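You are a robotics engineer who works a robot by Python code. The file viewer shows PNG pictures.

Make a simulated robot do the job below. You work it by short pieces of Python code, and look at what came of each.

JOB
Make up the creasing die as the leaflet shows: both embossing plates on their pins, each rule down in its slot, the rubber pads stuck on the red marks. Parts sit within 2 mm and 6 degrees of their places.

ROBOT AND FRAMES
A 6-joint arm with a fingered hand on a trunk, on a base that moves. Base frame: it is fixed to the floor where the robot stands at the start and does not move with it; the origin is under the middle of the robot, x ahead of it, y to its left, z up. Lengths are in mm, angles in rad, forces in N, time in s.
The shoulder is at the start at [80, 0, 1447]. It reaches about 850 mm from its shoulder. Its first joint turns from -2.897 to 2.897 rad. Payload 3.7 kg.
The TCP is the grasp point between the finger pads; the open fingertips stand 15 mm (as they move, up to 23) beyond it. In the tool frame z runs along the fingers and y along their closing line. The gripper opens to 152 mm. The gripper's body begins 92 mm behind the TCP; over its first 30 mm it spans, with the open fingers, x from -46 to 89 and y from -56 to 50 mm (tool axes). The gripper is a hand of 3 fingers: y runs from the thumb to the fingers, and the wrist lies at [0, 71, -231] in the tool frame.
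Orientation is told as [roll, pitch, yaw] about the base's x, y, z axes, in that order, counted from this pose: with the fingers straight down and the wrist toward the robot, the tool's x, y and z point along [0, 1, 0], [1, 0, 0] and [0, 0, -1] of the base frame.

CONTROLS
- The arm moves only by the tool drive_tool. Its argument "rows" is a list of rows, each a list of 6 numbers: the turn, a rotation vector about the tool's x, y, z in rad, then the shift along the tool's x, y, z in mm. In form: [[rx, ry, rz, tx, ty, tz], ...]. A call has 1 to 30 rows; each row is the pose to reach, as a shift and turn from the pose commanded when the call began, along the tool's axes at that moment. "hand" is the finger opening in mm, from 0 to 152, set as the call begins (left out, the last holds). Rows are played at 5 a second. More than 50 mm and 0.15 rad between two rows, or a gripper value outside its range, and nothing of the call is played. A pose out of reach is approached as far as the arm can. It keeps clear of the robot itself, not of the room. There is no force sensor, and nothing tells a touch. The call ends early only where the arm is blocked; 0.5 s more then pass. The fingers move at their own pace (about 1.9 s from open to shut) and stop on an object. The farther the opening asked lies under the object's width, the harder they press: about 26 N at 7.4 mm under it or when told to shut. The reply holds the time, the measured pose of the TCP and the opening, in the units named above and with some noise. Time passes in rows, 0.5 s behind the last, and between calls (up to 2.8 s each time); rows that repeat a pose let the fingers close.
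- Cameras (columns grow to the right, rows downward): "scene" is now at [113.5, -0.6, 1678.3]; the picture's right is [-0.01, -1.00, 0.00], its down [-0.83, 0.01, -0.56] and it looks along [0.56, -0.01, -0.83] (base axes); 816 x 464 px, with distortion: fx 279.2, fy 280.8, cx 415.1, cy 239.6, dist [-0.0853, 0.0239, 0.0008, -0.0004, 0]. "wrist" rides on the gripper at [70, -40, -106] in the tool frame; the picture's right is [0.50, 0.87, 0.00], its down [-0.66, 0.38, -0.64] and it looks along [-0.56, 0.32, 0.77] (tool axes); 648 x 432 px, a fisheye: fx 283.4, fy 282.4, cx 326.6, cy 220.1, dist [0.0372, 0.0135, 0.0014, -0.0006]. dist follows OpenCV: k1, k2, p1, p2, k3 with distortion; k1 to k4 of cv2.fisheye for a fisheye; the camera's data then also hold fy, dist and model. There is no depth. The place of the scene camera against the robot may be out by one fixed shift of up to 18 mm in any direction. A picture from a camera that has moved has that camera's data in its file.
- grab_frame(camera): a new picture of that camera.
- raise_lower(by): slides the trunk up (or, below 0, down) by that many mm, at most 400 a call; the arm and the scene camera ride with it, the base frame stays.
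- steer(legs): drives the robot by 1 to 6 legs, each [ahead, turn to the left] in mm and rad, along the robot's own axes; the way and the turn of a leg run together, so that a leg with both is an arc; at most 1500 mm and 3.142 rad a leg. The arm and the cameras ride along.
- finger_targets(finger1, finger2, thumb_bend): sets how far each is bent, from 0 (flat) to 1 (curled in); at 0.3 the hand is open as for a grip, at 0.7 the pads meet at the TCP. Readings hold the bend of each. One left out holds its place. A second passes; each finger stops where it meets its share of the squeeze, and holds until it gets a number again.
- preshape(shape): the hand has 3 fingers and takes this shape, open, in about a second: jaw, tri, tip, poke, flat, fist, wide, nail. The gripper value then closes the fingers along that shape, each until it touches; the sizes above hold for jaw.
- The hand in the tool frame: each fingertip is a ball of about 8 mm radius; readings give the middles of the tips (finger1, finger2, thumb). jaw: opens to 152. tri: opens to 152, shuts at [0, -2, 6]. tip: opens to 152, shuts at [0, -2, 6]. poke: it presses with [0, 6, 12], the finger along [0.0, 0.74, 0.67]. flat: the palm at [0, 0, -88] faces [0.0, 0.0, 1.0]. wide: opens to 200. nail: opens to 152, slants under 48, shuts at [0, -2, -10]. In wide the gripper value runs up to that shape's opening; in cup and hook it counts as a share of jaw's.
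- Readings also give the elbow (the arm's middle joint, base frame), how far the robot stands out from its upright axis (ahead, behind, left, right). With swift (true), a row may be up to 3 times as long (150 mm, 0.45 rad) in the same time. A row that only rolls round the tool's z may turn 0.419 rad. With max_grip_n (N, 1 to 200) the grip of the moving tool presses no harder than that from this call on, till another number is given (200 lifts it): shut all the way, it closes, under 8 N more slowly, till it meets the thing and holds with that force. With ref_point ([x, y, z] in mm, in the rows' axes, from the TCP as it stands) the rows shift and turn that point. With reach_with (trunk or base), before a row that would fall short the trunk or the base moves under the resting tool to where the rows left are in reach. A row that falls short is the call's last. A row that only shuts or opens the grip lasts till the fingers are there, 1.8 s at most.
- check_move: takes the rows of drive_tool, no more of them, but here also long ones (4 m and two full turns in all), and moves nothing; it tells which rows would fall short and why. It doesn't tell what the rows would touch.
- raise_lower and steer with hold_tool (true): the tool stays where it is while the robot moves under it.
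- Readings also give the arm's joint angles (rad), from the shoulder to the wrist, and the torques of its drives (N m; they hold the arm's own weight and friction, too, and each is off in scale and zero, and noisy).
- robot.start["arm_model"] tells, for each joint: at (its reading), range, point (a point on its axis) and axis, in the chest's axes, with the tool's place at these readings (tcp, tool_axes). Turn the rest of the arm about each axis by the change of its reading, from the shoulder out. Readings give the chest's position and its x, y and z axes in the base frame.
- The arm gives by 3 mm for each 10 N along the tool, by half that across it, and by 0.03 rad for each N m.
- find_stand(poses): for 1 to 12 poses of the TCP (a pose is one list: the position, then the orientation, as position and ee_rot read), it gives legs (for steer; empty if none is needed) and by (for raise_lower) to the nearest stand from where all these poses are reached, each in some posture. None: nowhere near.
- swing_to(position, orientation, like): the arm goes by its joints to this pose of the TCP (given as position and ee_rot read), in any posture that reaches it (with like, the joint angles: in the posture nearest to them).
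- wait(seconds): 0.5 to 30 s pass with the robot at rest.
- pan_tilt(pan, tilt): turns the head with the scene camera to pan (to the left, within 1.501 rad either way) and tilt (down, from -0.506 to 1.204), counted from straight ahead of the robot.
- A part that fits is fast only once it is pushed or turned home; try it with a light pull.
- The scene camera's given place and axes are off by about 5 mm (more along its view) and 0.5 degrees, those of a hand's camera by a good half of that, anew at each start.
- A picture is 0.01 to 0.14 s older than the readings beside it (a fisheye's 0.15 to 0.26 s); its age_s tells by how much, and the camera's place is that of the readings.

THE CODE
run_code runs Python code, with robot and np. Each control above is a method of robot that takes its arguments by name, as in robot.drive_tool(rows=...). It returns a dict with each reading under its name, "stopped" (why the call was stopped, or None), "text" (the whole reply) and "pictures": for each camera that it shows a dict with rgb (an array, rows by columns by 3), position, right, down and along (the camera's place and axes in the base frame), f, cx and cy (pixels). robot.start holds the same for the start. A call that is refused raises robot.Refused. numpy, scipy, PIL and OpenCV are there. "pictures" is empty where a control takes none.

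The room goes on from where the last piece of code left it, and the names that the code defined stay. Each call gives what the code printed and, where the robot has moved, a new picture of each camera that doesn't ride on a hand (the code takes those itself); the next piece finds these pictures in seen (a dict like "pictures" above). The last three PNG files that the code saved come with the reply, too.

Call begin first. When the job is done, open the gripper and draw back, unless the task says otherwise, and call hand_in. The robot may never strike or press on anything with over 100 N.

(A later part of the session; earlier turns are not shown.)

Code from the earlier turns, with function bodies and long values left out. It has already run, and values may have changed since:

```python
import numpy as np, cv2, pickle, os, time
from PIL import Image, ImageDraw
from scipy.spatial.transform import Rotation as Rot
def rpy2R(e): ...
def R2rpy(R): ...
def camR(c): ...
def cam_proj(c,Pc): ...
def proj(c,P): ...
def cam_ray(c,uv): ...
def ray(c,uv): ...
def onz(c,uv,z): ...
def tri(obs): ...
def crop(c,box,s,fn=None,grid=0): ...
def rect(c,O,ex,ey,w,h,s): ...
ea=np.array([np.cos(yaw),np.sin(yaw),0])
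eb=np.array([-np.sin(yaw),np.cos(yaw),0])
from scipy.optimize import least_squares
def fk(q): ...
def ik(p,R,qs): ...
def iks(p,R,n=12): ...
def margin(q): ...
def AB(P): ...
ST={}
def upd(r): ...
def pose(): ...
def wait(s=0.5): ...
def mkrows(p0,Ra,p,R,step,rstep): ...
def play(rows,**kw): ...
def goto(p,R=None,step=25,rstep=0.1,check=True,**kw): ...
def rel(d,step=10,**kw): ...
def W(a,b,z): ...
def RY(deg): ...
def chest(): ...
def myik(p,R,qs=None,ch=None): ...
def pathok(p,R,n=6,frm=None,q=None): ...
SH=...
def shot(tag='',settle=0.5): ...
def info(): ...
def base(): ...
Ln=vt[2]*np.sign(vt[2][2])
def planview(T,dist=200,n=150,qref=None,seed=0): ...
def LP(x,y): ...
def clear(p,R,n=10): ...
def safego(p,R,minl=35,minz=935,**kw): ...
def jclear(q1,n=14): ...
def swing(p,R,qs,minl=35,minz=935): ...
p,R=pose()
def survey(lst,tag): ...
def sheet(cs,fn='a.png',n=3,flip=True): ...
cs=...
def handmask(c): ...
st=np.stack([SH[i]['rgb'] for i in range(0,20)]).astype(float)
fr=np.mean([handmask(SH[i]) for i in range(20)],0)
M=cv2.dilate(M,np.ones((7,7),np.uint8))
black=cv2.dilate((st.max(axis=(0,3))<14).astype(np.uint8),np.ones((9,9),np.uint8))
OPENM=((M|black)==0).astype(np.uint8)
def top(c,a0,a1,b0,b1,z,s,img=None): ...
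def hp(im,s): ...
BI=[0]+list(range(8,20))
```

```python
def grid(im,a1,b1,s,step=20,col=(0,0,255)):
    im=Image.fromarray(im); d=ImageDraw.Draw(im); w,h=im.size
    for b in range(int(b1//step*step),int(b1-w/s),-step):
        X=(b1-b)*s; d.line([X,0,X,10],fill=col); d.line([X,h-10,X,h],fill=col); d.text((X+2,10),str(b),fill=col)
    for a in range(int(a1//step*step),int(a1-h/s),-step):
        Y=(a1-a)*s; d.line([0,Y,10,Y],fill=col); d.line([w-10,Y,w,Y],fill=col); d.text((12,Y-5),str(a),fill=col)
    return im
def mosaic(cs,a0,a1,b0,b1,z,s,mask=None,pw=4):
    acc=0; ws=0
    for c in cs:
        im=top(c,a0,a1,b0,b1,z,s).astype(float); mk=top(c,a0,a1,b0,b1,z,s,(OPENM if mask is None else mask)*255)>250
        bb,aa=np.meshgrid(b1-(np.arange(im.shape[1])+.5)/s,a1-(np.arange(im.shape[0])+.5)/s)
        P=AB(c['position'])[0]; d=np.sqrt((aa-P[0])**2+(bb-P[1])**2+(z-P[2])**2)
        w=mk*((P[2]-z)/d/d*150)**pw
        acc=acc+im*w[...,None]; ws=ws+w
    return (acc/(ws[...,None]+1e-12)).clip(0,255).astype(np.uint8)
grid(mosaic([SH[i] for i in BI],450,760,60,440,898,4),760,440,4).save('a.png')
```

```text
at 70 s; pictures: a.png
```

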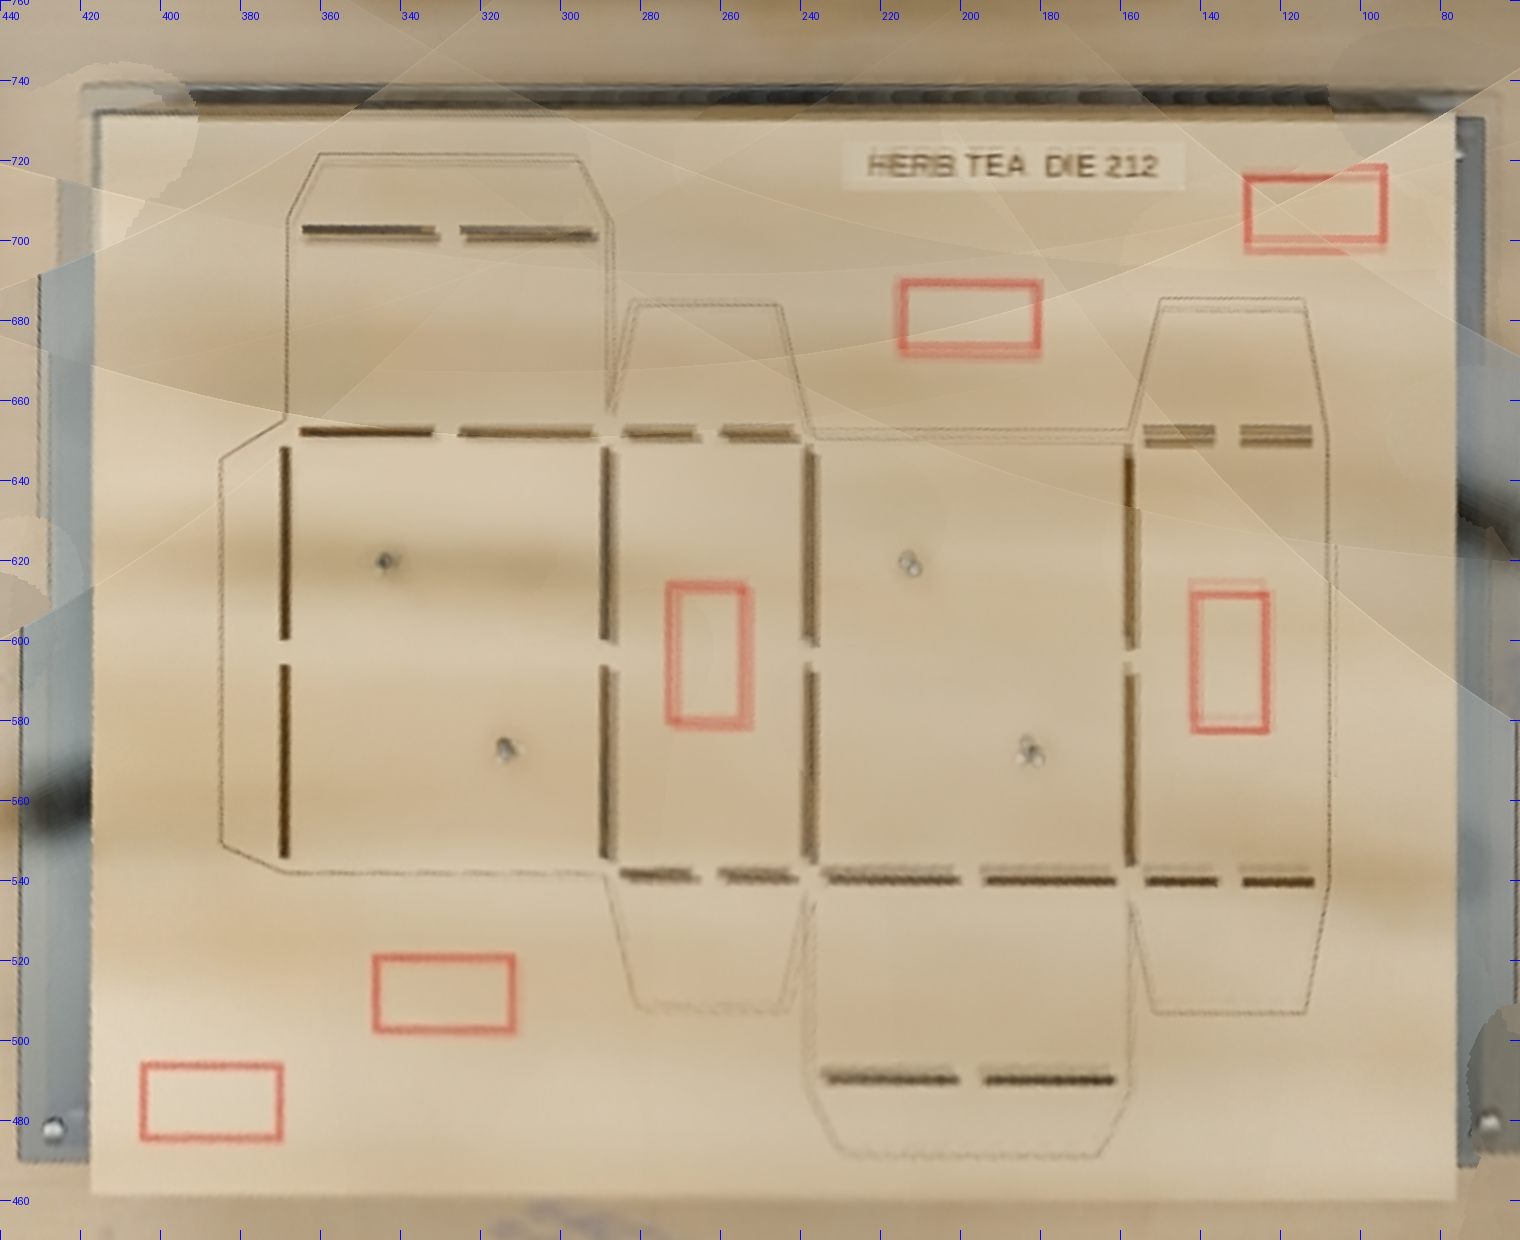

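```python
lib4=r'''
from scipy.ndimage import map_coordinates
# board frame: u away from robot, v left, w up, origin in the middle mark
SLOTS={'L1':(0,105,0,102),'L2':(0,25,0,102),'L3':(0,-25,0,102),'L4':(0,-105,0,102),
 'M1':(105,65,1,72),'M2':(55,65,1,72),'M3':(-55,-65,1,72),'M4':(-105,-65,1,72),
 'S1':(55,0,1,42),'S2':(55,-130,1,42),'S3':(-55,0,1,42),'S4':(-55,-130,1,42)}
try: MARKS
except NameError: MARKS={'P1':[-112,123,1],'P2':[-85,65,1],'P3':[0,0,0],'P4':[0,-130,0],'P5':[85,-65,1],'P6':[112,-152,1]}; MK=[17,9]
try: DONE
except NameError: DONE=set()
def segs():
    S=[]
    for k,(u,v,o,L) in SLOTS.items():
        if k in DONE: continue
        d=np.array([0,1.]) if o else np.array([1.,0]); c=np.array([u,v],float)
        S+= [(k,c+d*4.5,c+d*(L/2-1.5),2.4),(k,c-d*4.5,c-d*(L/2-1.5),2.4)]
    for k,(u,v,o) in MARKS.items():
        if k in DONE: continue
        hu,hv=(MK[1],MK[0]) if o else MK
        for s in (1,-1):
            S.append((k,np.array([u+s*hu,v-hv+3]),np.array([u+s*hu,v+hv-3]),1.6))
            S.append((k,np.array([u-hu+3,v+s*hv]),np.array([u+hu-3,v+s*hv]),1.6))
    for p,q in OUT:
        p=np.array(p,float); q=np.array(q,float); d=(q-p)/np.linalg.norm(q-p); S.append(('o',p+4*d,q-4*d,0.6))
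    return S
try: OUT
except NameError: OUT=[]
def T_(R,t): T=np.eye(4); T[:3,:3]=R; T[:3,3]=t; return T
def inv(T): return T_(T[:3,:3].T,-T[:3,:3].T@T[:3,3])
def ap(T,P): return np.atleast_2d(P)@T[:3,:3].T+T[:3,3]
def ex6(x): return T_(Rot.from_rotvec(x[:3]).as_matrix(),x[3:6])
def lg6(T): return np.r_[Rot.from_matrix(T[:3,:3]).as_rotvec(),T[:3,3]]
def camT(c): return T_(camR(c),c['position'])
def pj(c,T,P): return cam_proj(c,ap(inv(T),P))   # T: camera in the frame of P
def withT(c,T):
    d=dict(c); d['position']=T[:3,3]; d['right'],d['down'],d['along']=T[:3,0],T[:3,1],T[:3,2]; return d
def btop(c,T,u0,u1,v0,v1,s,w=0,img=None):
    d=withT(c,T)
    if img is not None: d['rgb']=img
    return rect(d,[u1,v1,w],[0,-1,0],[-1,0,0],v1-v0,u1-u0,s)
def samp(img,uv):
    return np.stack([map_coordinates(img[...,k].astype(np.float32),[uv[...,1],uv[...,0]],order=1,cval=0) for k in range(3)],-1)
def woody(px):
    r,g,b=px[...,0],px[...,1],px[...,2]
    return (r>105)&(r>g*1.02)&(r<g*1.32)&(g>b*1.04)&(g<b*1.9)
def lineobs(c,T,hw=3.0,step=3.0,maxd=330):
    P=[];N=[];K=[];Wd=[]
    for k,p,q,w in segs():
        L=np.linalg.norm(q-p); d=(q-p)/L
        for t in np.linspace(0,L,max(2,int(L/step))): P.append(np.r_[p+d*t,0]); N.append([-d[1],d[0],0]); K.append(k); Wd.append(w)
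    P=np.array(P);N=np.array(N);K=np.array(K);Wd=np.array(Wd)
    D=np.stack([N[:,1],-N[:,0],N[:,2]],1)
    u0=pj(c,T,P); jn=pj(c,T,P+N*.1)-u0; jd=pj(c,T,P+D*.1)-u0
    sc=np.abs(jn[:,0]*jd[:,1]-jn[:,1]*jd[:,0])/np.linalg.norm(jd,axis=1)*10   # px per mm across
    H=hw+Wd/2+0.6/sc
    ts=np.linspace(-1,1,41)[None,:]*H[:,None]
    px=0
    for o in (-1,-0.33,0.33,1):
        Q=P[:,None]+N[:,None]*ts[...,None]+D[:,None]*o
        uv=pj(c,T,Q.reshape(-1,3)).reshape(len(P),-1,2); px=px+samp(c['rgb'],uv)/4
    g=px[...,1]; l=g[:,:3].mean(1); r=g[:,-3:].mean(1)
    bg=l[:,None]+(r-l)[:,None]*np.linspace(0,1,41)[None]
    dk=1-g/(bg+1e-6); pk=dk.max(1)
    wgt=np.clip(dk-0.25*pk[:,None],0,None); wgt=np.minimum(wgt,0.5*pk[:,None])
    off=(wgt*ts).sum(1)/(wgt.sum(1)+1e-9); sd=np.sqrt((wgt*(ts-off[:,None])**2).sum(1)/(wgt.sum(1)+1e-9))
    ok=woody(px[:,:3].mean(1))&woody(px[:,-3:].mean(1))&(np.abs(l-r)<0.12*l)&(pk>np.where(Wd>1,0.15,0.06))&(sd<0.33*Wd+0.75/sc)&(sc>0.6)
    ok&=(np.linalg.norm(P-T[:3,3],axis=1)<maxd)&(u0[:,0]>4)&(u0[:,0]<643)&(u0[:,1]>4)&(u0[:,1]<360)
    uv=pj(c,T,P+N*off[:,None])
    return dict(P=P[ok],N=N[ok],K=K[ok],uv=uv[ok],sc=sc[ok],ray=cam_ray(c,uv[ok]) if ok.any() else np.zeros((0,3)),w=np.where(Wd>1,1,0.7)[ok],area=(dk.sum(1)*2*H/40/(pk+1e-9))[ok])
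def lres(o,T):
    v=o['ray']@T[:3,:3].T; X=T[:3,3]-v*(T[2,3]/v[:,2])[:,None]
    return ((X-o['P'])*o['N']).sum(1)
def template(s=1.5):
    im=np.zeros((int(270*s),int(340*s)),np.float32)
    for k,p,q,w in segs():
        f=lambda p:(int(((153-p[1])*s-.5)*16),int(((135-p[0])*s-.5)*16))
        cv2.line(im,f(p),f(q),1.0 if w>2 else (0.6 if w>1 else 0.15),max(1,int(round(w*s))),cv2.LINE_8,4)
    return im
def coarse(c,T,m=14,s=1.5):
    im=btop(c,T,-135-m,135+m,-187-m,153+m,s); g=im[...,1].astype(np.float32)
    bgc=cv2.medianBlur(im,15); wd=cv2.erode(woody(bgc.astype(float)).astype(np.uint8),np.ones((7,7),np.uint8))
    dk=np.clip(1-g/(bgc[...,1]+1.),0,.5)*wd
    R=cv2.matchTemplate(cv2.GaussianBlur(dk.astype(np.float32),(0,0),1.2),template(s),cv2.TM_CCORR)
    y,x=np.unravel_index(R.argmax(),R.shape)
    return T_(np.eye(3),[(y/s-m),(x/s-m),0])@T
def localize(c,T0=None,co=True,sr=0.004,sp=4.,m=14):
    Tp=inv(TB)@camT(c)@HE if T0 is None else T0
    T=coarse(c,Tp,m) if co else Tp
    Tp=T.copy()
    for hw in (3.0,1.8,1.3,1.3):
        o=lineobs(c,T,hw)
        if len(o['P'])<12: print('few lines',len(o['P'])); return None
        def f(x):
            Tx=T_(Rot.from_rotvec(x[:3]).as_matrix()@Tp[:3,:3],Tp[:3,3]+x[3:])
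            e=lres(o,Tx)*o['sc']*o['w']/0.3
            return np.r_[np.sign(e)*np.sqrt(2*np.log1p(e*e/2)),x[:3]/sr,x[3:]/sp]
        x0=np.r_[Rot.from_matrix(T[:3,:3]@Tp[:3,:3].T).as_rotvec(),T[:3,3]-Tp[:3,3]]
        so=least_squares(f,x0,x_scale=[.005]*3+[1]*3); x=so.x
        T=T_(Rot.from_rotvec(x[:3]).as_matrix()@Tp[:3,:3],Tp[:3,3]+x[3:])
    e=lres(o,T)*o['sc']; c['T']=T; c['o']=o; c['fit']=(len(e),round(float(np.median(np.abs(e))*1.48),2),round(float(np.mean(np.abs(e)>1)),2))
    c['cov']=np.linalg.inv(so.jac.T@so.jac)
    return T
'''
open('lib4.py','w').write(lib4); exec(lib4)
TB=T_(np.stack([ea,eb,[0,0,1]],1),W(596,263.5,898)); HE=np.eye(4)
for i in BI:
    c=SH[i]; T=localize(c,sr=0.02); D=inv(TB)@camT(c); print(i,c['fit'],np.round(T[:3,3]-D[:3,3],2),np.round(1000*Rot.from_matrix(T[:3,:3]@D[:3,:3].T).as_rotvec(),1))
def bmosaic(cs,u0,u1,v0,v1,s,w=0,mask=None,pw=4):
    return mosaic([withT(c,T_(np.stack([ea,eb,[0,0,1]],1),[0,0,0])@c['T']) for c in cs],u0,u1,v0,v1,w,s,mask,pw)
grid(bmosaic([SH[i] for i in BI],-145,145,-200,165,4.5),145,165,4.5,10).save('a.png')
```

```text
0 (51, 0.04, 0.0) [ 1.05 -0.22 -0.51] [2.  0.2 2.3]
8 (242, 0.07, 0.0) [2.23 1.44 0.26] [-5.7  1.7  1.7]
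9 (231, 0.08, 0.0) [ 1.09  0.82 -1.84] [-5.7  2.3  5.1]
10 (294, 0.07, 0.0) [-1.92  1.27  0.54] [-3.3 -1.8  3.1]
11 (263, 0.08, 0.0) [2.4  1.46 0.84] [-3.4  2.6  2.7]
12 (302, 0.11, 0.0) [ 1.08  3.03 -0.21] [-2.9  0.4  2.6]
13 (316, 0.09, 0.0) [0.61 2.34 0.5 ] [-3.6  0.7  4.5]
14 (253, 0.09, 0.0) [ 1.31  1.94 -0.93] [-2.7  1.   3.3]
15 (284, 0.06, 0.0) [-1.88  0.91 -0.41] [-4.4 -1.3  3.5]
16 (253, 0.06, 0.0) [-0.98 -0.38 -0.41] [-0.7  0.5  2.2]
17 (220, 0.06, 0.0) [-1.29  0.6  -0.64] [-4.  -1.5  4.3]
18 (344, 0.08, 0.0) [ 0.25  0.82 -0.61] [-2.5  0.1  2.3]
19 (323, 0.07, 0.0) [-0.83  0.51  0.19] [-2.4 -0.1  2.4]
at 70 s; pictures: a.png
```

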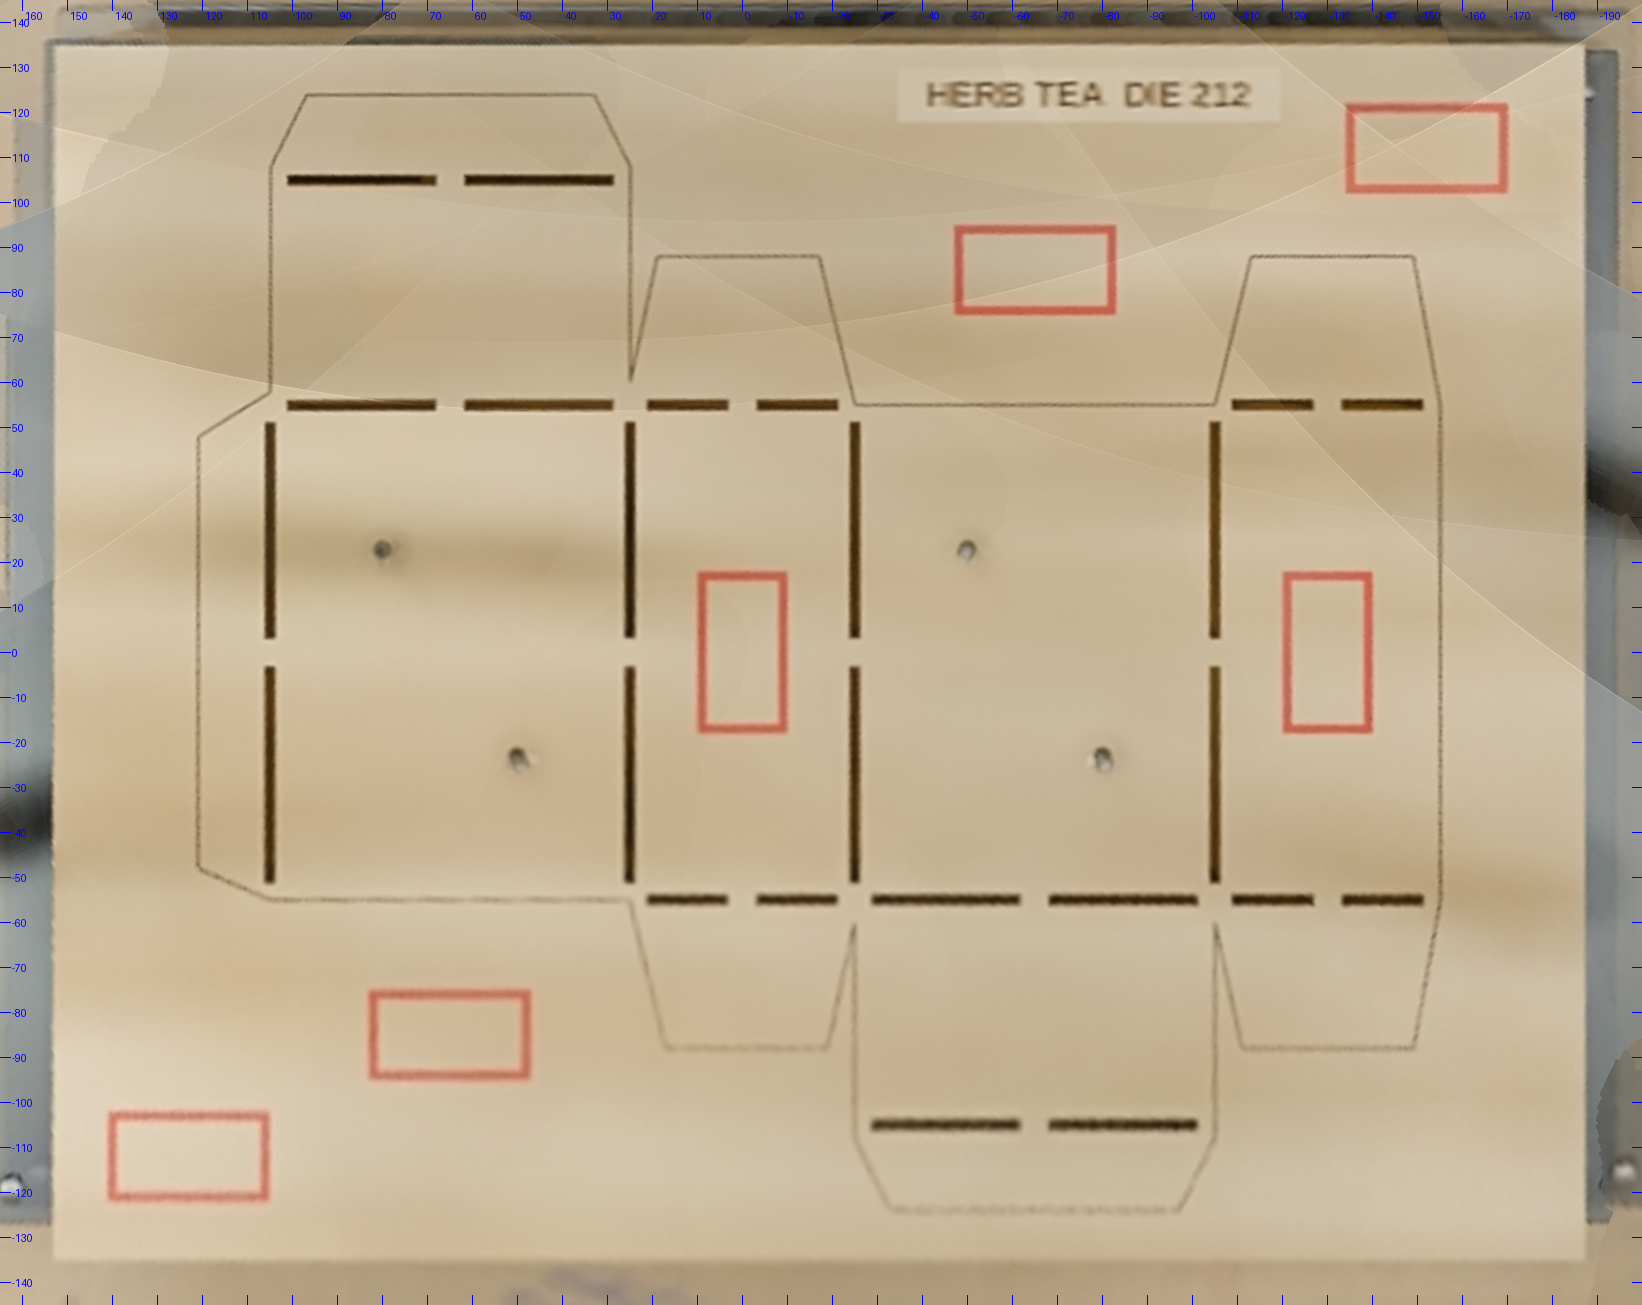

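```python
OUT=[((-55,25),(-55,105)),((-48,121),(48,121)),((58,105),(108,105)),((124,97),(124,33)),((108,25),(68,25)),((88,19),(88,-17)),((55,-25),(55,-105)),((88,-113),(88,-149)),((55,-155),(-55,-155)),((-88,-111),(-88,-149)),((-72,-105),(-108,-105)),((-124,-33),(-124,-97)),((-72,-25),(-108,-25)),((-88,17),(-88,-19)),((88,-17),(55,-25)),((55,-105),(88,-113)),((88,-149),(55,-155)),((-55,-155),(-88,-149)),((-88,17),(-55,25))]
for i in [5,6,7]+BI:
    c=SH[i]; T=localize(c,sr=0.02)
    print(i,c.get('fit'),np.round(np.sqrt(np.diag(c['cov']))*[1000,1000,1000,1,1,1],2) if T is not None else None)
S={}
for i in BI:
    c=SH[i]; e=lres(c['o'],c['T'])
    for p,n,k,x in zip(c['o']['P'],c['o']['N'],c['o']['K'],e):
        key=(str(k),tuple(np.round(n[:2],2)),round(float(p@n))); S.setdefault(key,[]).append(x)
print([(k[0],k[2],round(float(np.median(v)),2)) for k,v in S.items() if abs(np.median(v))>0.05])
def toolT(c): return T_(rpy2R(c['st']['ee_rot']),c['st']['position'])
X0=inv(toolT(SH[12]))@camT(SH[12]); print(X0)
def f(x,I=BI):
    B=TB@ex6(x[:6]); H=ex6(x[6:12]); r=[]
    for i in I:
        D=inv(B)@camT(SH[i])@H; T=SH[i]['T']
        r+=list(T[:3,3]-D[:3,3])+list(300*Rot.from_matrix(T[:3,:3]@D[:3,:3].T).as_rotvec())
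    return np.r_[r,x[6:9]/0.006*.7,x[9:12]/3*.7]
so=least_squares(f,np.zeros(12)); print(so.x); print(np.round(so.fun[:-6].reshape(-1,6),2))
```

```text
few lines 7
5 None None
few lines 2
6 None None
7 (67, 0.06, 0.0) [5.38 3.71 4.44 1.67 1.06 1.29]
0 (94, 0.07, 0.0) [6.66 6.29 1.99 1.83 2.25 0.86]
8 (397, 0.08, 0.0) [0.65 0.73 0.29 0.15 0.12 0.15]
9 (362, 0.08, 0.0) [0.66 0.84 0.36 0.12 0.17 0.15]
10 (474, 0.09, 0.0) [0.28 0.41 0.2  0.07 0.06 0.05]
11 (439, 0.09, 0.0) [0.5  0.52 0.23 0.11 0.08 0.08]
12 (448, 0.12, 0.0) [0.36 0.46 0.24 0.09 0.07 0.05]
13 (513, 0.11, 0.0) [0.35 0.41 0.21 0.07 0.08 0.06]
14 (359, 0.1, 0.0) [0.56 0.85 0.35 0.12 0.16 0.15]
15 (421, 0.08, 0.0) [0.5  0.56 0.25 0.09 0.1  0.11]
16 (391, 0.08, 0.0) [0.33 0.64 0.3  0.13 0.07 0.07]
17 (369, 0.07, 0.0) [0.5  0.58 0.28 0.13 0.08 0.09]
18 (532, 0.09, 0.0) [0.52 0.66 0.25 0.17 0.15 0.08]
19 (481, 0.08, 0.0) [0.48 0.54 0.27 0.11 0.12 0.09]
[('M1', 105, -0.06), ('P6', -135, -0.05), ('o', 124, -0.06), ('L2', -25, -0.05), ('L3', 25, -0.05), ('M1', -105, 0.08), ('S2', -55, -0.06), ('S2', 55, 0.08), ('S4', -55, 0.07), ('P4', -139, -0.06), ('o', 25, -0.07), ('P2', 48, 0.09), ('P6', -169, -0.1), ('o', 105, -0.09), ('o', 37, 0.1), ('P1', 140, 0.1), ('P1', 106, 0.1), ('P2', 82, 0.06)]
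[[   0.5     -0.662   -0.558   71.443]
 [   0.866    0.382    0.322  -38.842]
 [   0.      -0.645    0.764 -106.245]
 [   0.       0.       0.       1.   ]]
[ 0.001 -0.002 -0.001 -0.791  1.829 -0.049  0.002  0.003  0.    -2.956  0.744  0.796]
[[ 0.69 -1.16 -0.53  0.94  0.29 -0.07]
 [ 0.29 -0.08  0.28 -0.47 -0.07 -0.43]
 [ 1.06 -0.6  -1.19 -0.65  0.32  0.55]
 [-1.31  0.35  0.71 -0.2  -0.47  0.03]
 [ 0.03  0.2   0.78  0.16  0.07 -0.17]
 [-0.14  1.53 -0.1   0.28 -0.31 -0.15]
 [-0.29  0.74  0.73  0.13 -0.09  0.37]
 [ 1.26  0.56 -0.36  0.11  0.09  0.08]
 [-0.54  0.57  0.08 -0.72 -0.34  0.18]
 [-1.22 -1.78 -0.15  0.87 -0.09 -0.29]
 [ 0.09  0.27 -0.41 -0.52 -0.36  0.36]
 [-0.03 -0.5  -0.36  0.19 -0.15 -0.22]
 [ 0.12 -0.08  0.53 -0.08  0.01 -0.17]]
at 70 s; pictures: none, as the robot has not moved
```

```python
TB=TB@ex6(so.x[:6]); HE=ex6(so.x[6:12])
for i in BI: X=inv(toolT(SH[i]))@camT(SH[i]); print(np.round(lg6(inv(X0)@X)*[1000,1000,1000,1,1,1],2),end=' ')
print()
XC=X0@HE   # camera in tool
def vtool(c): return c['T']@inv(XC)
goto(W(596,330,950),RY(-110)); wait(0.5)
def rd(c): return inv(TB)@toolT(c)
c0=shot(); localize(c0); cum=np.zeros(3); V0=vtool(c0); D0=rd(c0)
for d in [(1,0,0)]*3+[(-.5,0,0)]*5+[(0,.5,0)]*4+[(0,-.5,0)]*4+[(0,0,-2)]*3+[(0,0,2)]*2:
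    rel(TB[:3,:3]@np.array(d,float)); cum+=d; c=shot(settle=0.5); localize(c,co=False); V=vtool(c); D=rd(c)
    print(cum,'read',np.round(D[:3,3]-D0[:3,3],2),'vis',np.round(V[:3,3]-V0[:3,3],2),np.round(1000*Rot.from_matrix(V[:3,:3]@V0[:3,:3].T).as_rotvec(),1),c['st']['joint angles'],c['st']['chest position'][2])
```

```text
[ 0.7  -1.04  1.27 -0.56  2.3   1.94] [ 2.98  1.61  0.36 -1.56  1.27  1.25] [ 2.77 -1.14  0.44 -2.2   0.03  0.69] [ 2.44  0.25 -1.48 -1.12 -0.79 -0.29] [ 3.47 -1.53 -2.07 -1.24 -0.4   1.74] [0. 0. 0. 0. 0. 0.] [ 0.56  1.1   2.04 -1.73 -1.12  1.28] [ 1.5   2.19 -0.01 -2.5   0.85  1.22] [ 2.17 -1.01 -2.16 -1.08 -0.37  0.6 ] [ 0.08  2.47  1.14 -2.4  -0.35 -0.5 ] [ 1.62 -2.06 -0.12 -2.07  1.09  2.06] [ 2.09  2.12  0.31 -3.09  1.85  0.4 ] [ 2.36  1.5  -0.97 -1.14  0.51  0.99] 
[1. 0. 0.] read [ 2.28 -1.33 -1.  ] vis [ 1.64  0.28 -0.07] [-0.  -0.2 -0.1] [-0.447, 0.182, 0.0, 1.665, 0.478, -1.344, 2.37] 1473.0
[2. 0. 0.] read [ 3.7  -0.31 -1.51] vis [ 2.74  0.37 -0.14] [-0.  -0.1 -0.1] [-0.445, 0.185, 0.0, 1.66, 0.48, -1.344, 2.368] 1473.0
[3. 0. 0.] read [ 5.11 -0.6  -1.31] vis [ 3.81  0.43 -0.21] [-0.2  0.1 -0.1] [-0.443, 0.188, 0.0, 1.656, 0.48, -1.342, 2.368] 1473.0
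[2.5 0.  0. ] read [ 3.83 -0.91 -0.91] vis [ 2.63 -0.62 -0.29] [-0.1  0.1 -0. ] [-0.443, 0.183, 0.0, 1.662, 0.48, -1.344, 2.367] 1473.0
[2. 0. 0.] read [ 3.93 -0.87 -0.81] vis [ 2.8  -0.49 -0.25] [-0.1 -0.  -0.1] [-0.443, 0.185, 0.0, 1.662, 0.48, -1.344, 2.367] 1473.0
[1.5 0.  0. ] read [ 2.63 -1.4  -1.1 ] vis [ 1.67 -0.43 -0.35] [-0.4 -0.   0.2] [-0.443, 0.182, 0.0, 1.665, 0.48, -1.344, 2.368] 1473.0
[1. 0. 0.] read [ 0.88 -1.37 -1.  ] vis [ 1.82 -0.43 -0.3 ] [-0.2  0.   0. ] [-0.445, 0.18, 0.0, 1.667, 0.48, -1.344, 2.37] 1473.0
[0.5 0.  0. ] read [ 0.89 -1.37 -0.9 ] vis [ 0.78 -0.38 -0.43] [-0.3 -0.   0.1] [-0.445, 0.18, 0.0, 1.667, 0.48, -1.344, 2.37] 1473.0
[0.5 0.5 0. ] read [ 1.59 -0.21 -2.4 ] vis [ 0.9   0.79 -0.44] [-0.3 -0.4  0.2] [-0.449, 0.182, 0.0, 1.665, 0.478, -1.342, 2.372] 1473.0
[0.5 1.  0. ] read [ 1.5  -0.25 -2.5 ] vis [ 0.83  0.68 -0.48] [-0.2 -0.1  0.1] [-0.449, 0.18, 0.0, 1.665, 0.478, -1.342, 2.372] 1473.0
[0.5 1.5 0. ] read [ 0.97 -0.79 -1.7 ] vis [ 0.86  1.25 -0.55] [-0.1 -0.4  0.1] [-0.449, 0.182, 0.0, 1.663, 0.478, -1.34, 2.374] 1473.0
[0.5 2.  0. ] read [ 0.93 -0.7  -1.8 ] vis [ 0.74  1.19 -0.65] [-0.2 -0.3  0.1] [-0.449, 0.182, 0.0, 1.663, 0.478, -1.34, 2.374] 1473.0
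[0.5 1.5 0. ] read [ 0.93 -0.7  -1.7 ] vis [ 0.8   1.23 -0.61] [-0.2 -0.3  0.1] [-0.449, 0.182, 0.0, 1.663, 0.478, -1.34, 2.374] 1473.0
[0.5 1.  0. ] read [ 0.93 -0.7  -1.8 ] vis [ 0.79  1.22 -0.61] [-0.  -0.2  0. ] [-0.449, 0.182, 0.0, 1.663, 0.478, -1.34, 2.374] 1473.0
[0.5 0.5 0. ] read [ 1.84 -0.54 -2.7 ] vis [ 0.78  0.21 -0.72] [-0.1 -0.1  0. ] [-0.447, 0.18, 0.0, 1.665, 0.478, -1.342, 2.37] 1473.0
[0.5 0.  0. ] read [ 1.93 -0.5  -2.6 ] vis [ 0.82  0.27 -0.71] [-0.2 -0.2  0.1] [-0.447, 0.18, 0.0, 1.665, 0.478, -1.342, 2.37] 1473.0
[ 0.5  0.  -2. ] read [ 0.93 -0.7  -3.3 ] vis [ 0.79  0.33 -2.8 ] [-0.2 -0.1  0. ] [-0.447, 0.18, 0.0, 1.658, 0.48, -1.335, 2.367] 1473.0
[ 0.5  0.  -4. ] read [ 0.61 -0.72 -4.7 ] vis [ 0.83  0.37 -4.49] [-0.2 -0.   0. ] [-0.447, 0.178, 0.0, 1.653, 0.48, -1.33, 2.365] 1473.0
[ 0.5  0.  -6. ] read [ 1.69  0.05 -7.1 ] vis [ 0.8   0.44 -6.66] [-0.3  0.1  0.2] [-0.447, 0.178, 0.0, 1.646, 0.482, -1.323, 2.361] 1473.0
[ 0.5  0.  -4. ] read [ 1.29 -0.55 -5.7 ] vis [ 0.84  0.47 -4.59] [-0.1 -0.3 -0. ] [-0.447, 0.178, 0.0, 1.651, 0.48, -1.328, 2.365] 1473.0
[ 0.5  0.  -2. ] read [ 1.88 -1.17 -3.6 ] vis [ 0.93 -0.53 -2.65] [ 0.1 -0.3 -0.1] [-0.445, 0.178, 0.0, 1.66, 0.48, -1.337, 2.367] 1473.0
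at 92 s; pictures: scene
```

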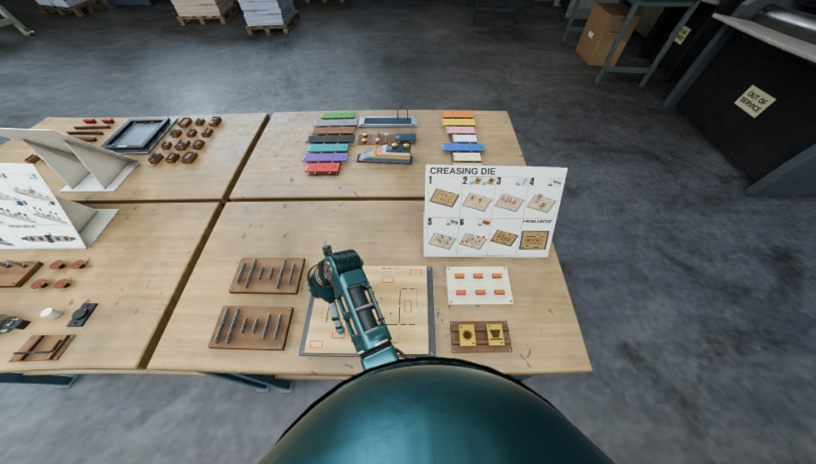

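```python
lib5=r'''
CM={}
def resync(): CM['T']=T_(rpy2R(ST['ee_rot']),ST['position'])
def pose(): return CM['T'][:3,3].copy(), CM['T'][:3,:3].copy()
def play(rows,**kw):
    Tb=np.eye(4); T0=CM['T'].copy()
    for k in range(0,len(rows),30):
        ch=[[float(x) for x in lg6(inv(Tb)@ex6(np.array(w,float)))] for w in rows[k:k+30]]
        r=upd(robot.drive_tool(rows=ch,**kw))
        if r['stopped']: resync(); return r
        Tb=ex6(np.array(rows[min(k+29,len(rows)-1)],float)); CM['T']=T0@Tb
    d=np.linalg.norm(np.array(r['position'])-CM['T'][:3,3])
    if d>5: print('reading is %.1f mm off the command'%d)
    return r
def trunk(by):
    r=upd(robot.raise_lower(by=float(by))); CM['T'][2,3]+=by
    if r['stopped']: resync()
    return r
def hand(h,n=1,**kw): return play([[0]*6]*n,hand=float(h),**kw)
def shot(tag='',settle=0.5):
    if settle: wait(settle)
    c=robot.grab_frame(camera='wrist')['pictures']['wrist']; c=dict(c)
    c['st']={k:v for k,v in ST.items() if k not in('pictures','text')}; c['tag']=tag; c['i']=len(SH); c['cmd']=CM['T'].copy(); SH.append(c)
    pickle.dump(c,open('sh/%04d.pk'%c['i'],'wb'))
    return c
def loc(c,**kw): return localize(c,T0=inv(TB)@c['cmd']@XC,**kw)
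'''
open('lib5.py','w').write(lib5); exec(lib5)
p=W(596,300,960); R=RY(-120); q,e,m=myik(p,R)
upd(robot.swing_to(position=list(p),orientation=list(R2rpy(R)),like=list(q))); CM['T']=T_(R,p)
c0=shot(); loc(c0,sr=0.02); V0=vtool(c0); cum=0
for d in (-1,-2,-5,-10,3,15):
    trunk(d); cum+=d; c=shot(); loc(c,sr=0.02); V=vtool(c)
    print(cum,'vis',np.round(V[:3,3]-V0[:3,3],2),np.round(1000*Rot.from_matrix(V[:3,:3]@V0[:3,:3].T).as_rotvec(),1),c['st']['joint angles'],c['st']['chest position'][2],ST['time'])
CAL=[c0,c]
for a,b,z,y,rx,ry in [(596,300,960,-90,0,0),(570,330,950,-75,0,0),(596,300,945,-135,0,0),(596,260,975,-120,12,0),(596,260,975,-120,-12,0),(596,260,975,-110,0,12),(596,260,975,-110,0,-12),(596,200,945,-150,0,0),(590,190,945,-120,0,0),(590,190,945,-95,0,0),(560,140,945,-160,0,0),(560,100,945,-170,0,0),(640,240,940,-130,0,0),(540,260,940,-130,0,0)]:
    p=W(a,b,z); R=RY(y)@Rot.from_rotvec(np.radians([rx,ry,0])).as_matrix(); ok=pathok(p,R,8)
    if not ok[0] or ok[1]<0.03: print('skip',a,b,z,y,ok[:3]); continue
    r=goto(p,R,step=30,rstep=0.12); c=shot('cal',0.7); loc(c,sr=0.02); CAL.append(c)
def f(x):
    B=TB@ex6(x[:6]); H=XC@ex6(x[6:12]); r=[]
    for c in CAL:
        D=inv(B)@c['cmd']@H; T=c['T']
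        r+=list(T[:3,3]-D[:3,3])+list(300*Rot.from_matrix(T[:3,:3]@D[:3,:3].T).as_rotvec())
    return np.r_[r,x[6:9]/0.006*.4,x[9:12]/3*.4]
so=least_squares(f,np.zeros(12)); print(so.x, np.sqrt(np.diag(np.linalg.inv(so.jac.T@so.jac)))*.4); print(np.round(so.fun[:-6].reshape(-1,6),2)); print(XC@ex6(so.x[6:]))
```

```text
-1 vis [-0.14 -0.34 -1.01] [-0.   0.7  0.4] [-0.393, 0.127, 0.0, 1.773, 0.415, -1.337, 2.506] 1471.6 94.5
-3 vis [-0.27 -0.41 -2.96] [ 0.8 -0.8  0.3] [-0.393, 0.127, 0.0, 1.777, 0.415, -1.339, 2.508] 1469.3 95.8
-8 vis [-0.3  -0.4  -7.78] [ 0.4 -0.   0.5] [-0.393, 0.126, 0.0, 1.77, 0.415, -1.333, 2.505] 1465.7 96.9
-18 vis [ -0.54  -0.34 -18.38] [0.1 0.4 0.3] [-0.393, 0.126, 0.0, 1.772, 0.415, -1.333, 2.506] 1455.3 98.2
-15 vis [ -0.48  -0.33 -15.53] [0.1 0.9 0.2] [-0.393, 0.127, 0.0, 1.78, 0.414, -1.344, 2.512] 1455.3 99.2
0 vis [-0.4  -0.19  0.05] [-0.1  0.6  0.4] [-0.393, 0.129, 0.0, 1.784, 0.414, -1.347, 2.513] 1470.1 100.6
[-0.001  0.001 -0.002 -0.211 -1.232  0.852  0.     0.     0.001 -1.119  1.189  0.374] [0.001 0.001 0.002 0.279 0.309 0.914 0.001 0.001 0.001 0.376 0.617 0.716]
[[ 0.51  0.42 -0.24 -0.33  0.43  0.58]
 [ 0.17  0.27 -0.24 -0.36  0.62  0.71]
 [-0.07  0.19 -1.04 -0.85  0.65  0.16]
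 [ 0.75  0.82 -0.29 -0.47 -0.49 -0.75]
 [ 0.47 -0.28  0.15  0.26  0.46 -0.67]
 [-0.33  0.87  0.01  0.06  0.32  0.76]
 [ 0.5   0.38  0.35 -0.49 -0.39  0.66]
 [-0.17 -0.73  0.25  0.51 -0.65 -1.03]
 [-0.   -0.69  0.32  0.61 -0.46 -0.24]
 [ 1.25 -0.66 -0.35 -0.05 -0.08 -0.87]
 [ 0.66 -0.4  -0.43 -0.68  0.27 -0.35]
 [-1.07 -0.44  0.74  1.35 -1.47  0.79]
 [ 0.05  0.04 -0.36  0.1   0.15  0.18]
 [ 0.1   0.41  1.1  -0.75  0.04  0.18]
 [-1.72  0.43 -0.05  0.84  0.33  0.16]
 [-1.1  -0.63  0.08  1.2   0.13 -0.11]]
[[   0.501   -0.664   -0.555   67.47 ]
 [   0.865    0.382    0.325  -41.251]
 [  -0.003   -0.643    0.766 -106.593]
 [   0.       0.       0.       1.   ]]
at 130 s; pictures: scene
```

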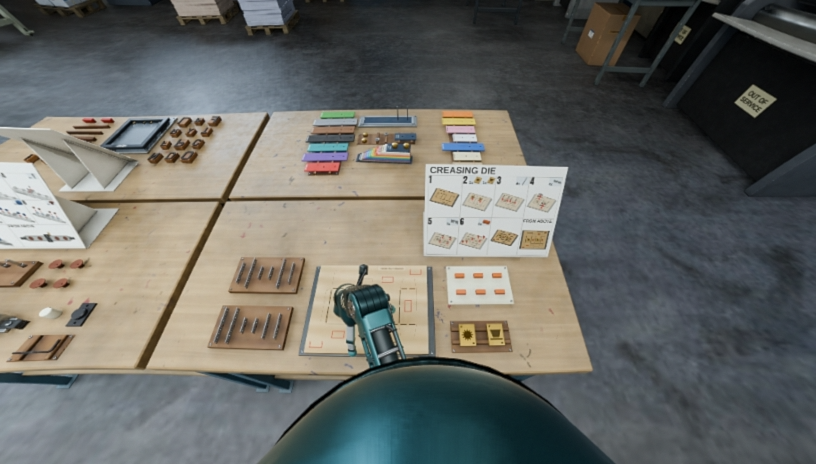

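```python
TB=TB@ex6(so.x[:6]); XC=XC@ex6(so.x[6:12]); print(TB)
def wc(c): return withT(c,c['cmd']@XC)
def drawtips(c,im,box,s):
    d=ImageDraw.Draw(im)
    for t in c['st']['fingertips']:
        Pc=ap(inv(XC),t)[0]; n=Pc/np.linalg.norm(Pc); e1=np.cross(n,[0,1,0]); e1/=np.linalg.norm(e1); e2=np.cross(n,e1)
        uv=cam_proj(c,[Pc+8*(np.cos(a)*e1+np.sin(a)*e2) for a in np.linspace(0,2*np.pi,40)])
        d.line([((u+.5-box[0])*s,(v+.5-box[1])*s) for u,v in uv],fill=(255,0,0))
    return im
goto(W(570,200,960),RY(-140))
ims=[]
for h in (70,30,6):
    hand(h); c=shot('tips',1.5); box=(200,90,460,290); ims.append(np.array(drawtips(c,crop(c,box,2.5),box,2.5))); print(ST['fingertips'],ST['grip_width'])
Image.fromarray(np.hstack(ims)).save('b.png')
hand(152)
PC=[]
for a,b,z,y in [(520,-80,950,-170),(510,-80,935,-195),(510,-130,935,-195),(510,-130,935,-150),(510,-50,935,-150),(490,-70,935,-135)]:
    p=W(a,b,z); R=RY(y); ok=pathok(p,R,8)
    if not ok[0] or ok[1]<0.03: print('skip',a,b,z,y,ok[:3]); continue
    goto(p,R,step=30,rstep=0.12); PC.append(shot('plates',0.7))
sheet(PC)
```

```text
[[  0.924   0.383  -0.001 650.722]
 [ -0.383   0.924   0.001  18.055]
 [  0.001  -0.      1.    898.802]
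 [  0.      0.      0.      1.   ]]
[[36.6, 21.7, 6.7], [-37.5, 21.7, 6.2], [-1.3, -44.1, 5.4]] 70.8
[[19.5, 10.9, 6.4], [-20.0, 11.1, 5.6], [-0.1, -23.1, 6.5]] 30.0
[[10.0, 6.6, 5.5], [-10.0, 6.6, 5.7], [-0.2, -11.1, 6.1]] 5.4
at 156 s; pictures: scene, b.png, a.png
```

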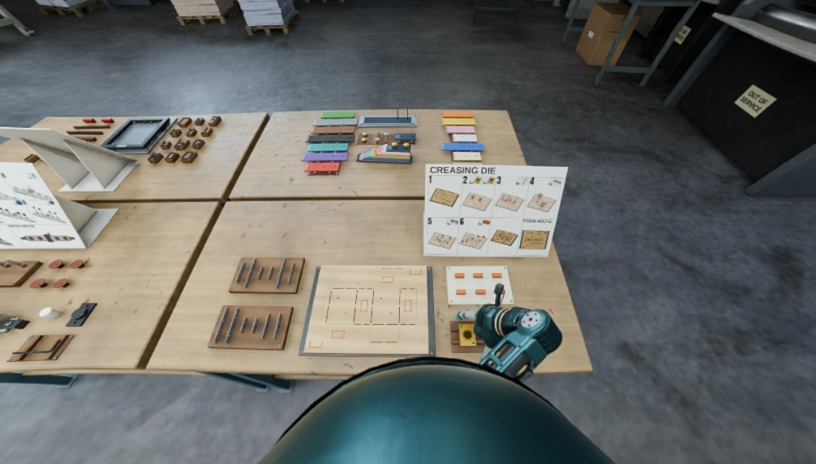

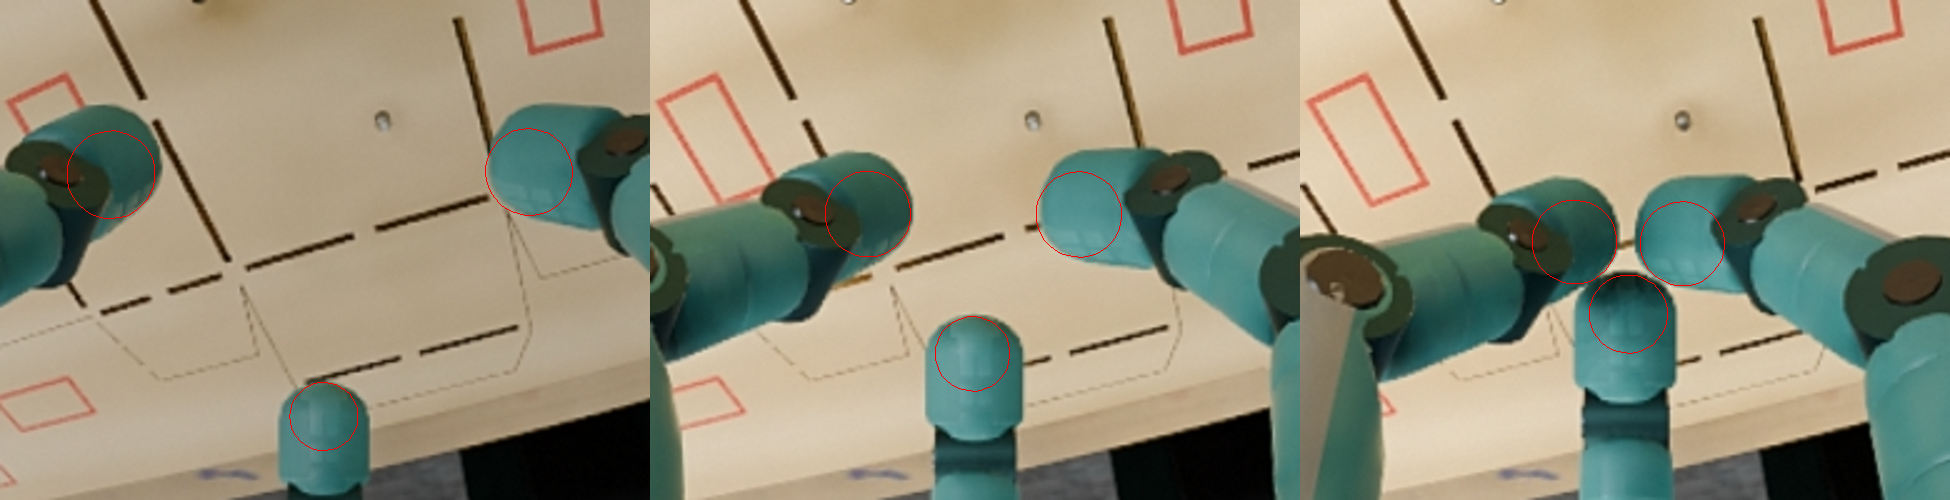

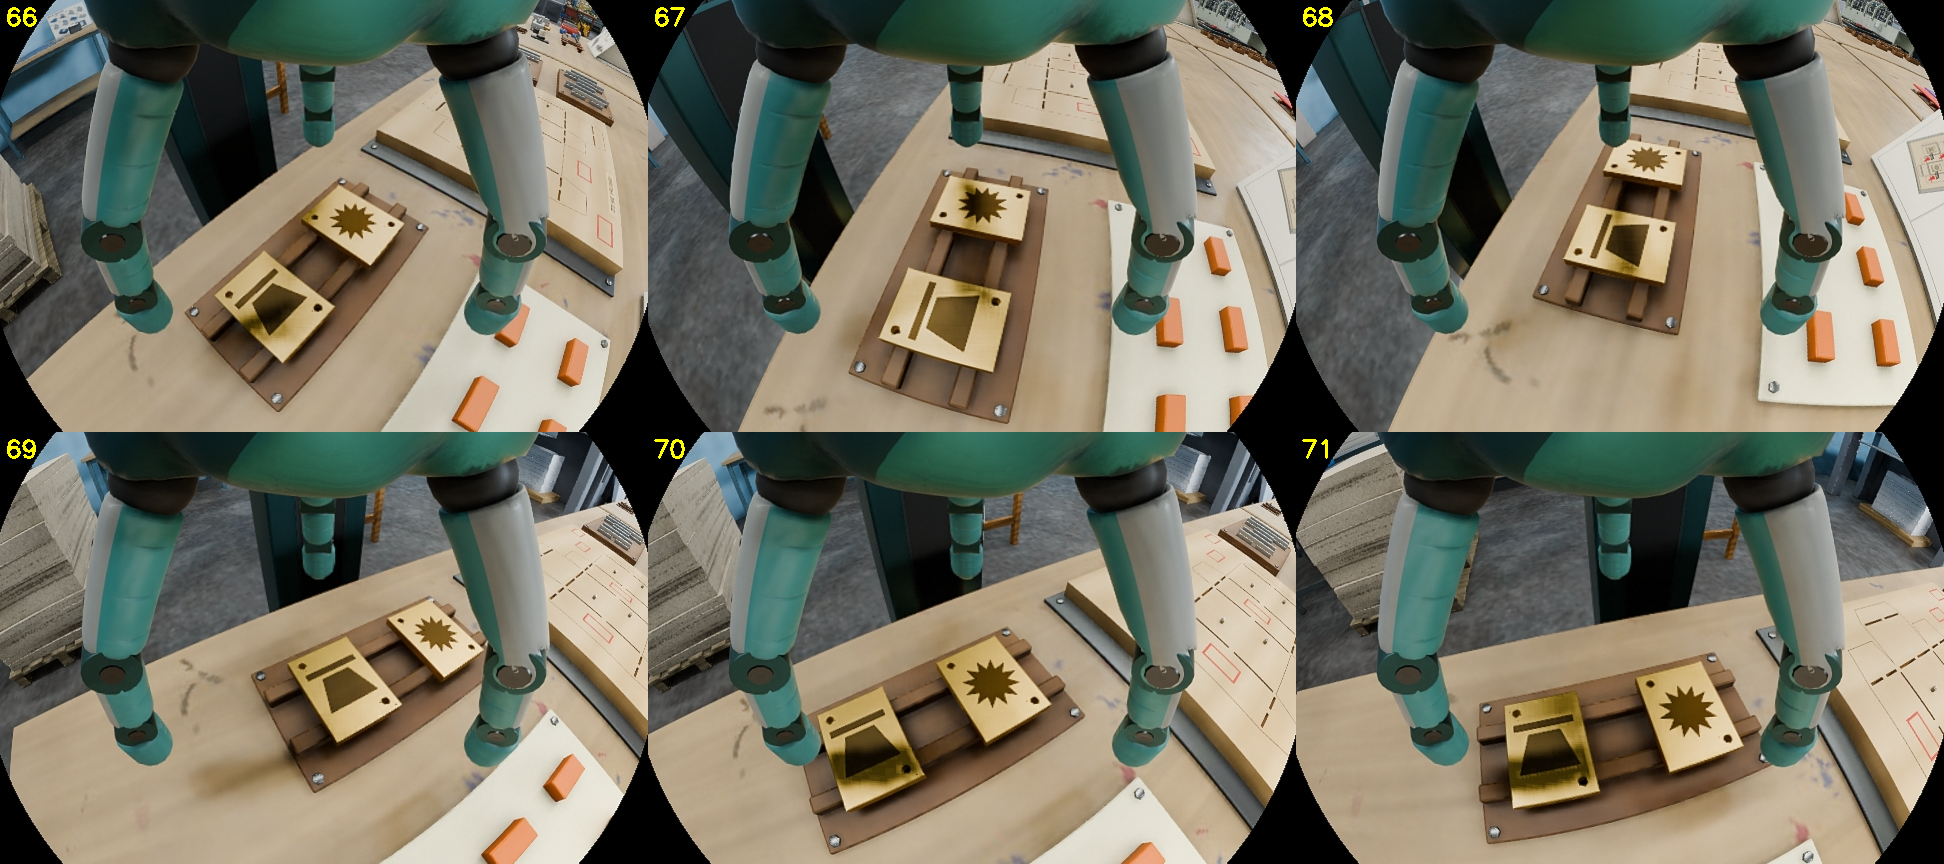

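```python
ims=[]
for c in [SH[71],SH[63],SH[64],SH[65]]:
    cc=withT(c,XC); er=np.array([np.cos(np.radians(30)),np.sin(np.radians(30)),0])
    im=Image.fromarray(rect(cc,np.array([0,0,-80.]),er,[0,0,1],110,105,4.2)); d=ImageDraw.Draw(im)
    for r_ in range(0,110,10): d.line([r_*4.2,0,r_*4.2,441],fill=(255,255,255) if r_%50 else (255,0,0)); d.text((r_*4.2+2,2),str(r_),fill=(255,0,0))
    for z in range(-80,25,10): d.line([0,(z+80)*4.2,462,(z+80)*4.2],fill=(255,255,255) if z else (255,0,0)); d.text((2,(z+80)*4.2),str(z),fill=(255,0,0))
    t=c['st']['fingertips'][0]; r_=np.hypot(t[0],t[1]); d.ellipse([(r_-8)*4.2,(t[2]+72)*4.2,(r_+8)*4.2,(t[2]+88)*4.2],outline=(255,255,0))
    ims.append(np.array(im))
Image.fromarray(np.vstack([np.hstack(ims[:2]),np.hstack(ims[2:])])).resize((1386,1323)).save('b.png')
Image.fromarray(np.vstack([np.hstack([np.array(grid(top(wc(c),465,555,-160,0,897,4),555,0,4,10)) for c in PC[k:k+3]]) for k in (0,3)])).save('a.png')
```

```text
at 156 s; pictures: b.png, a.png
```

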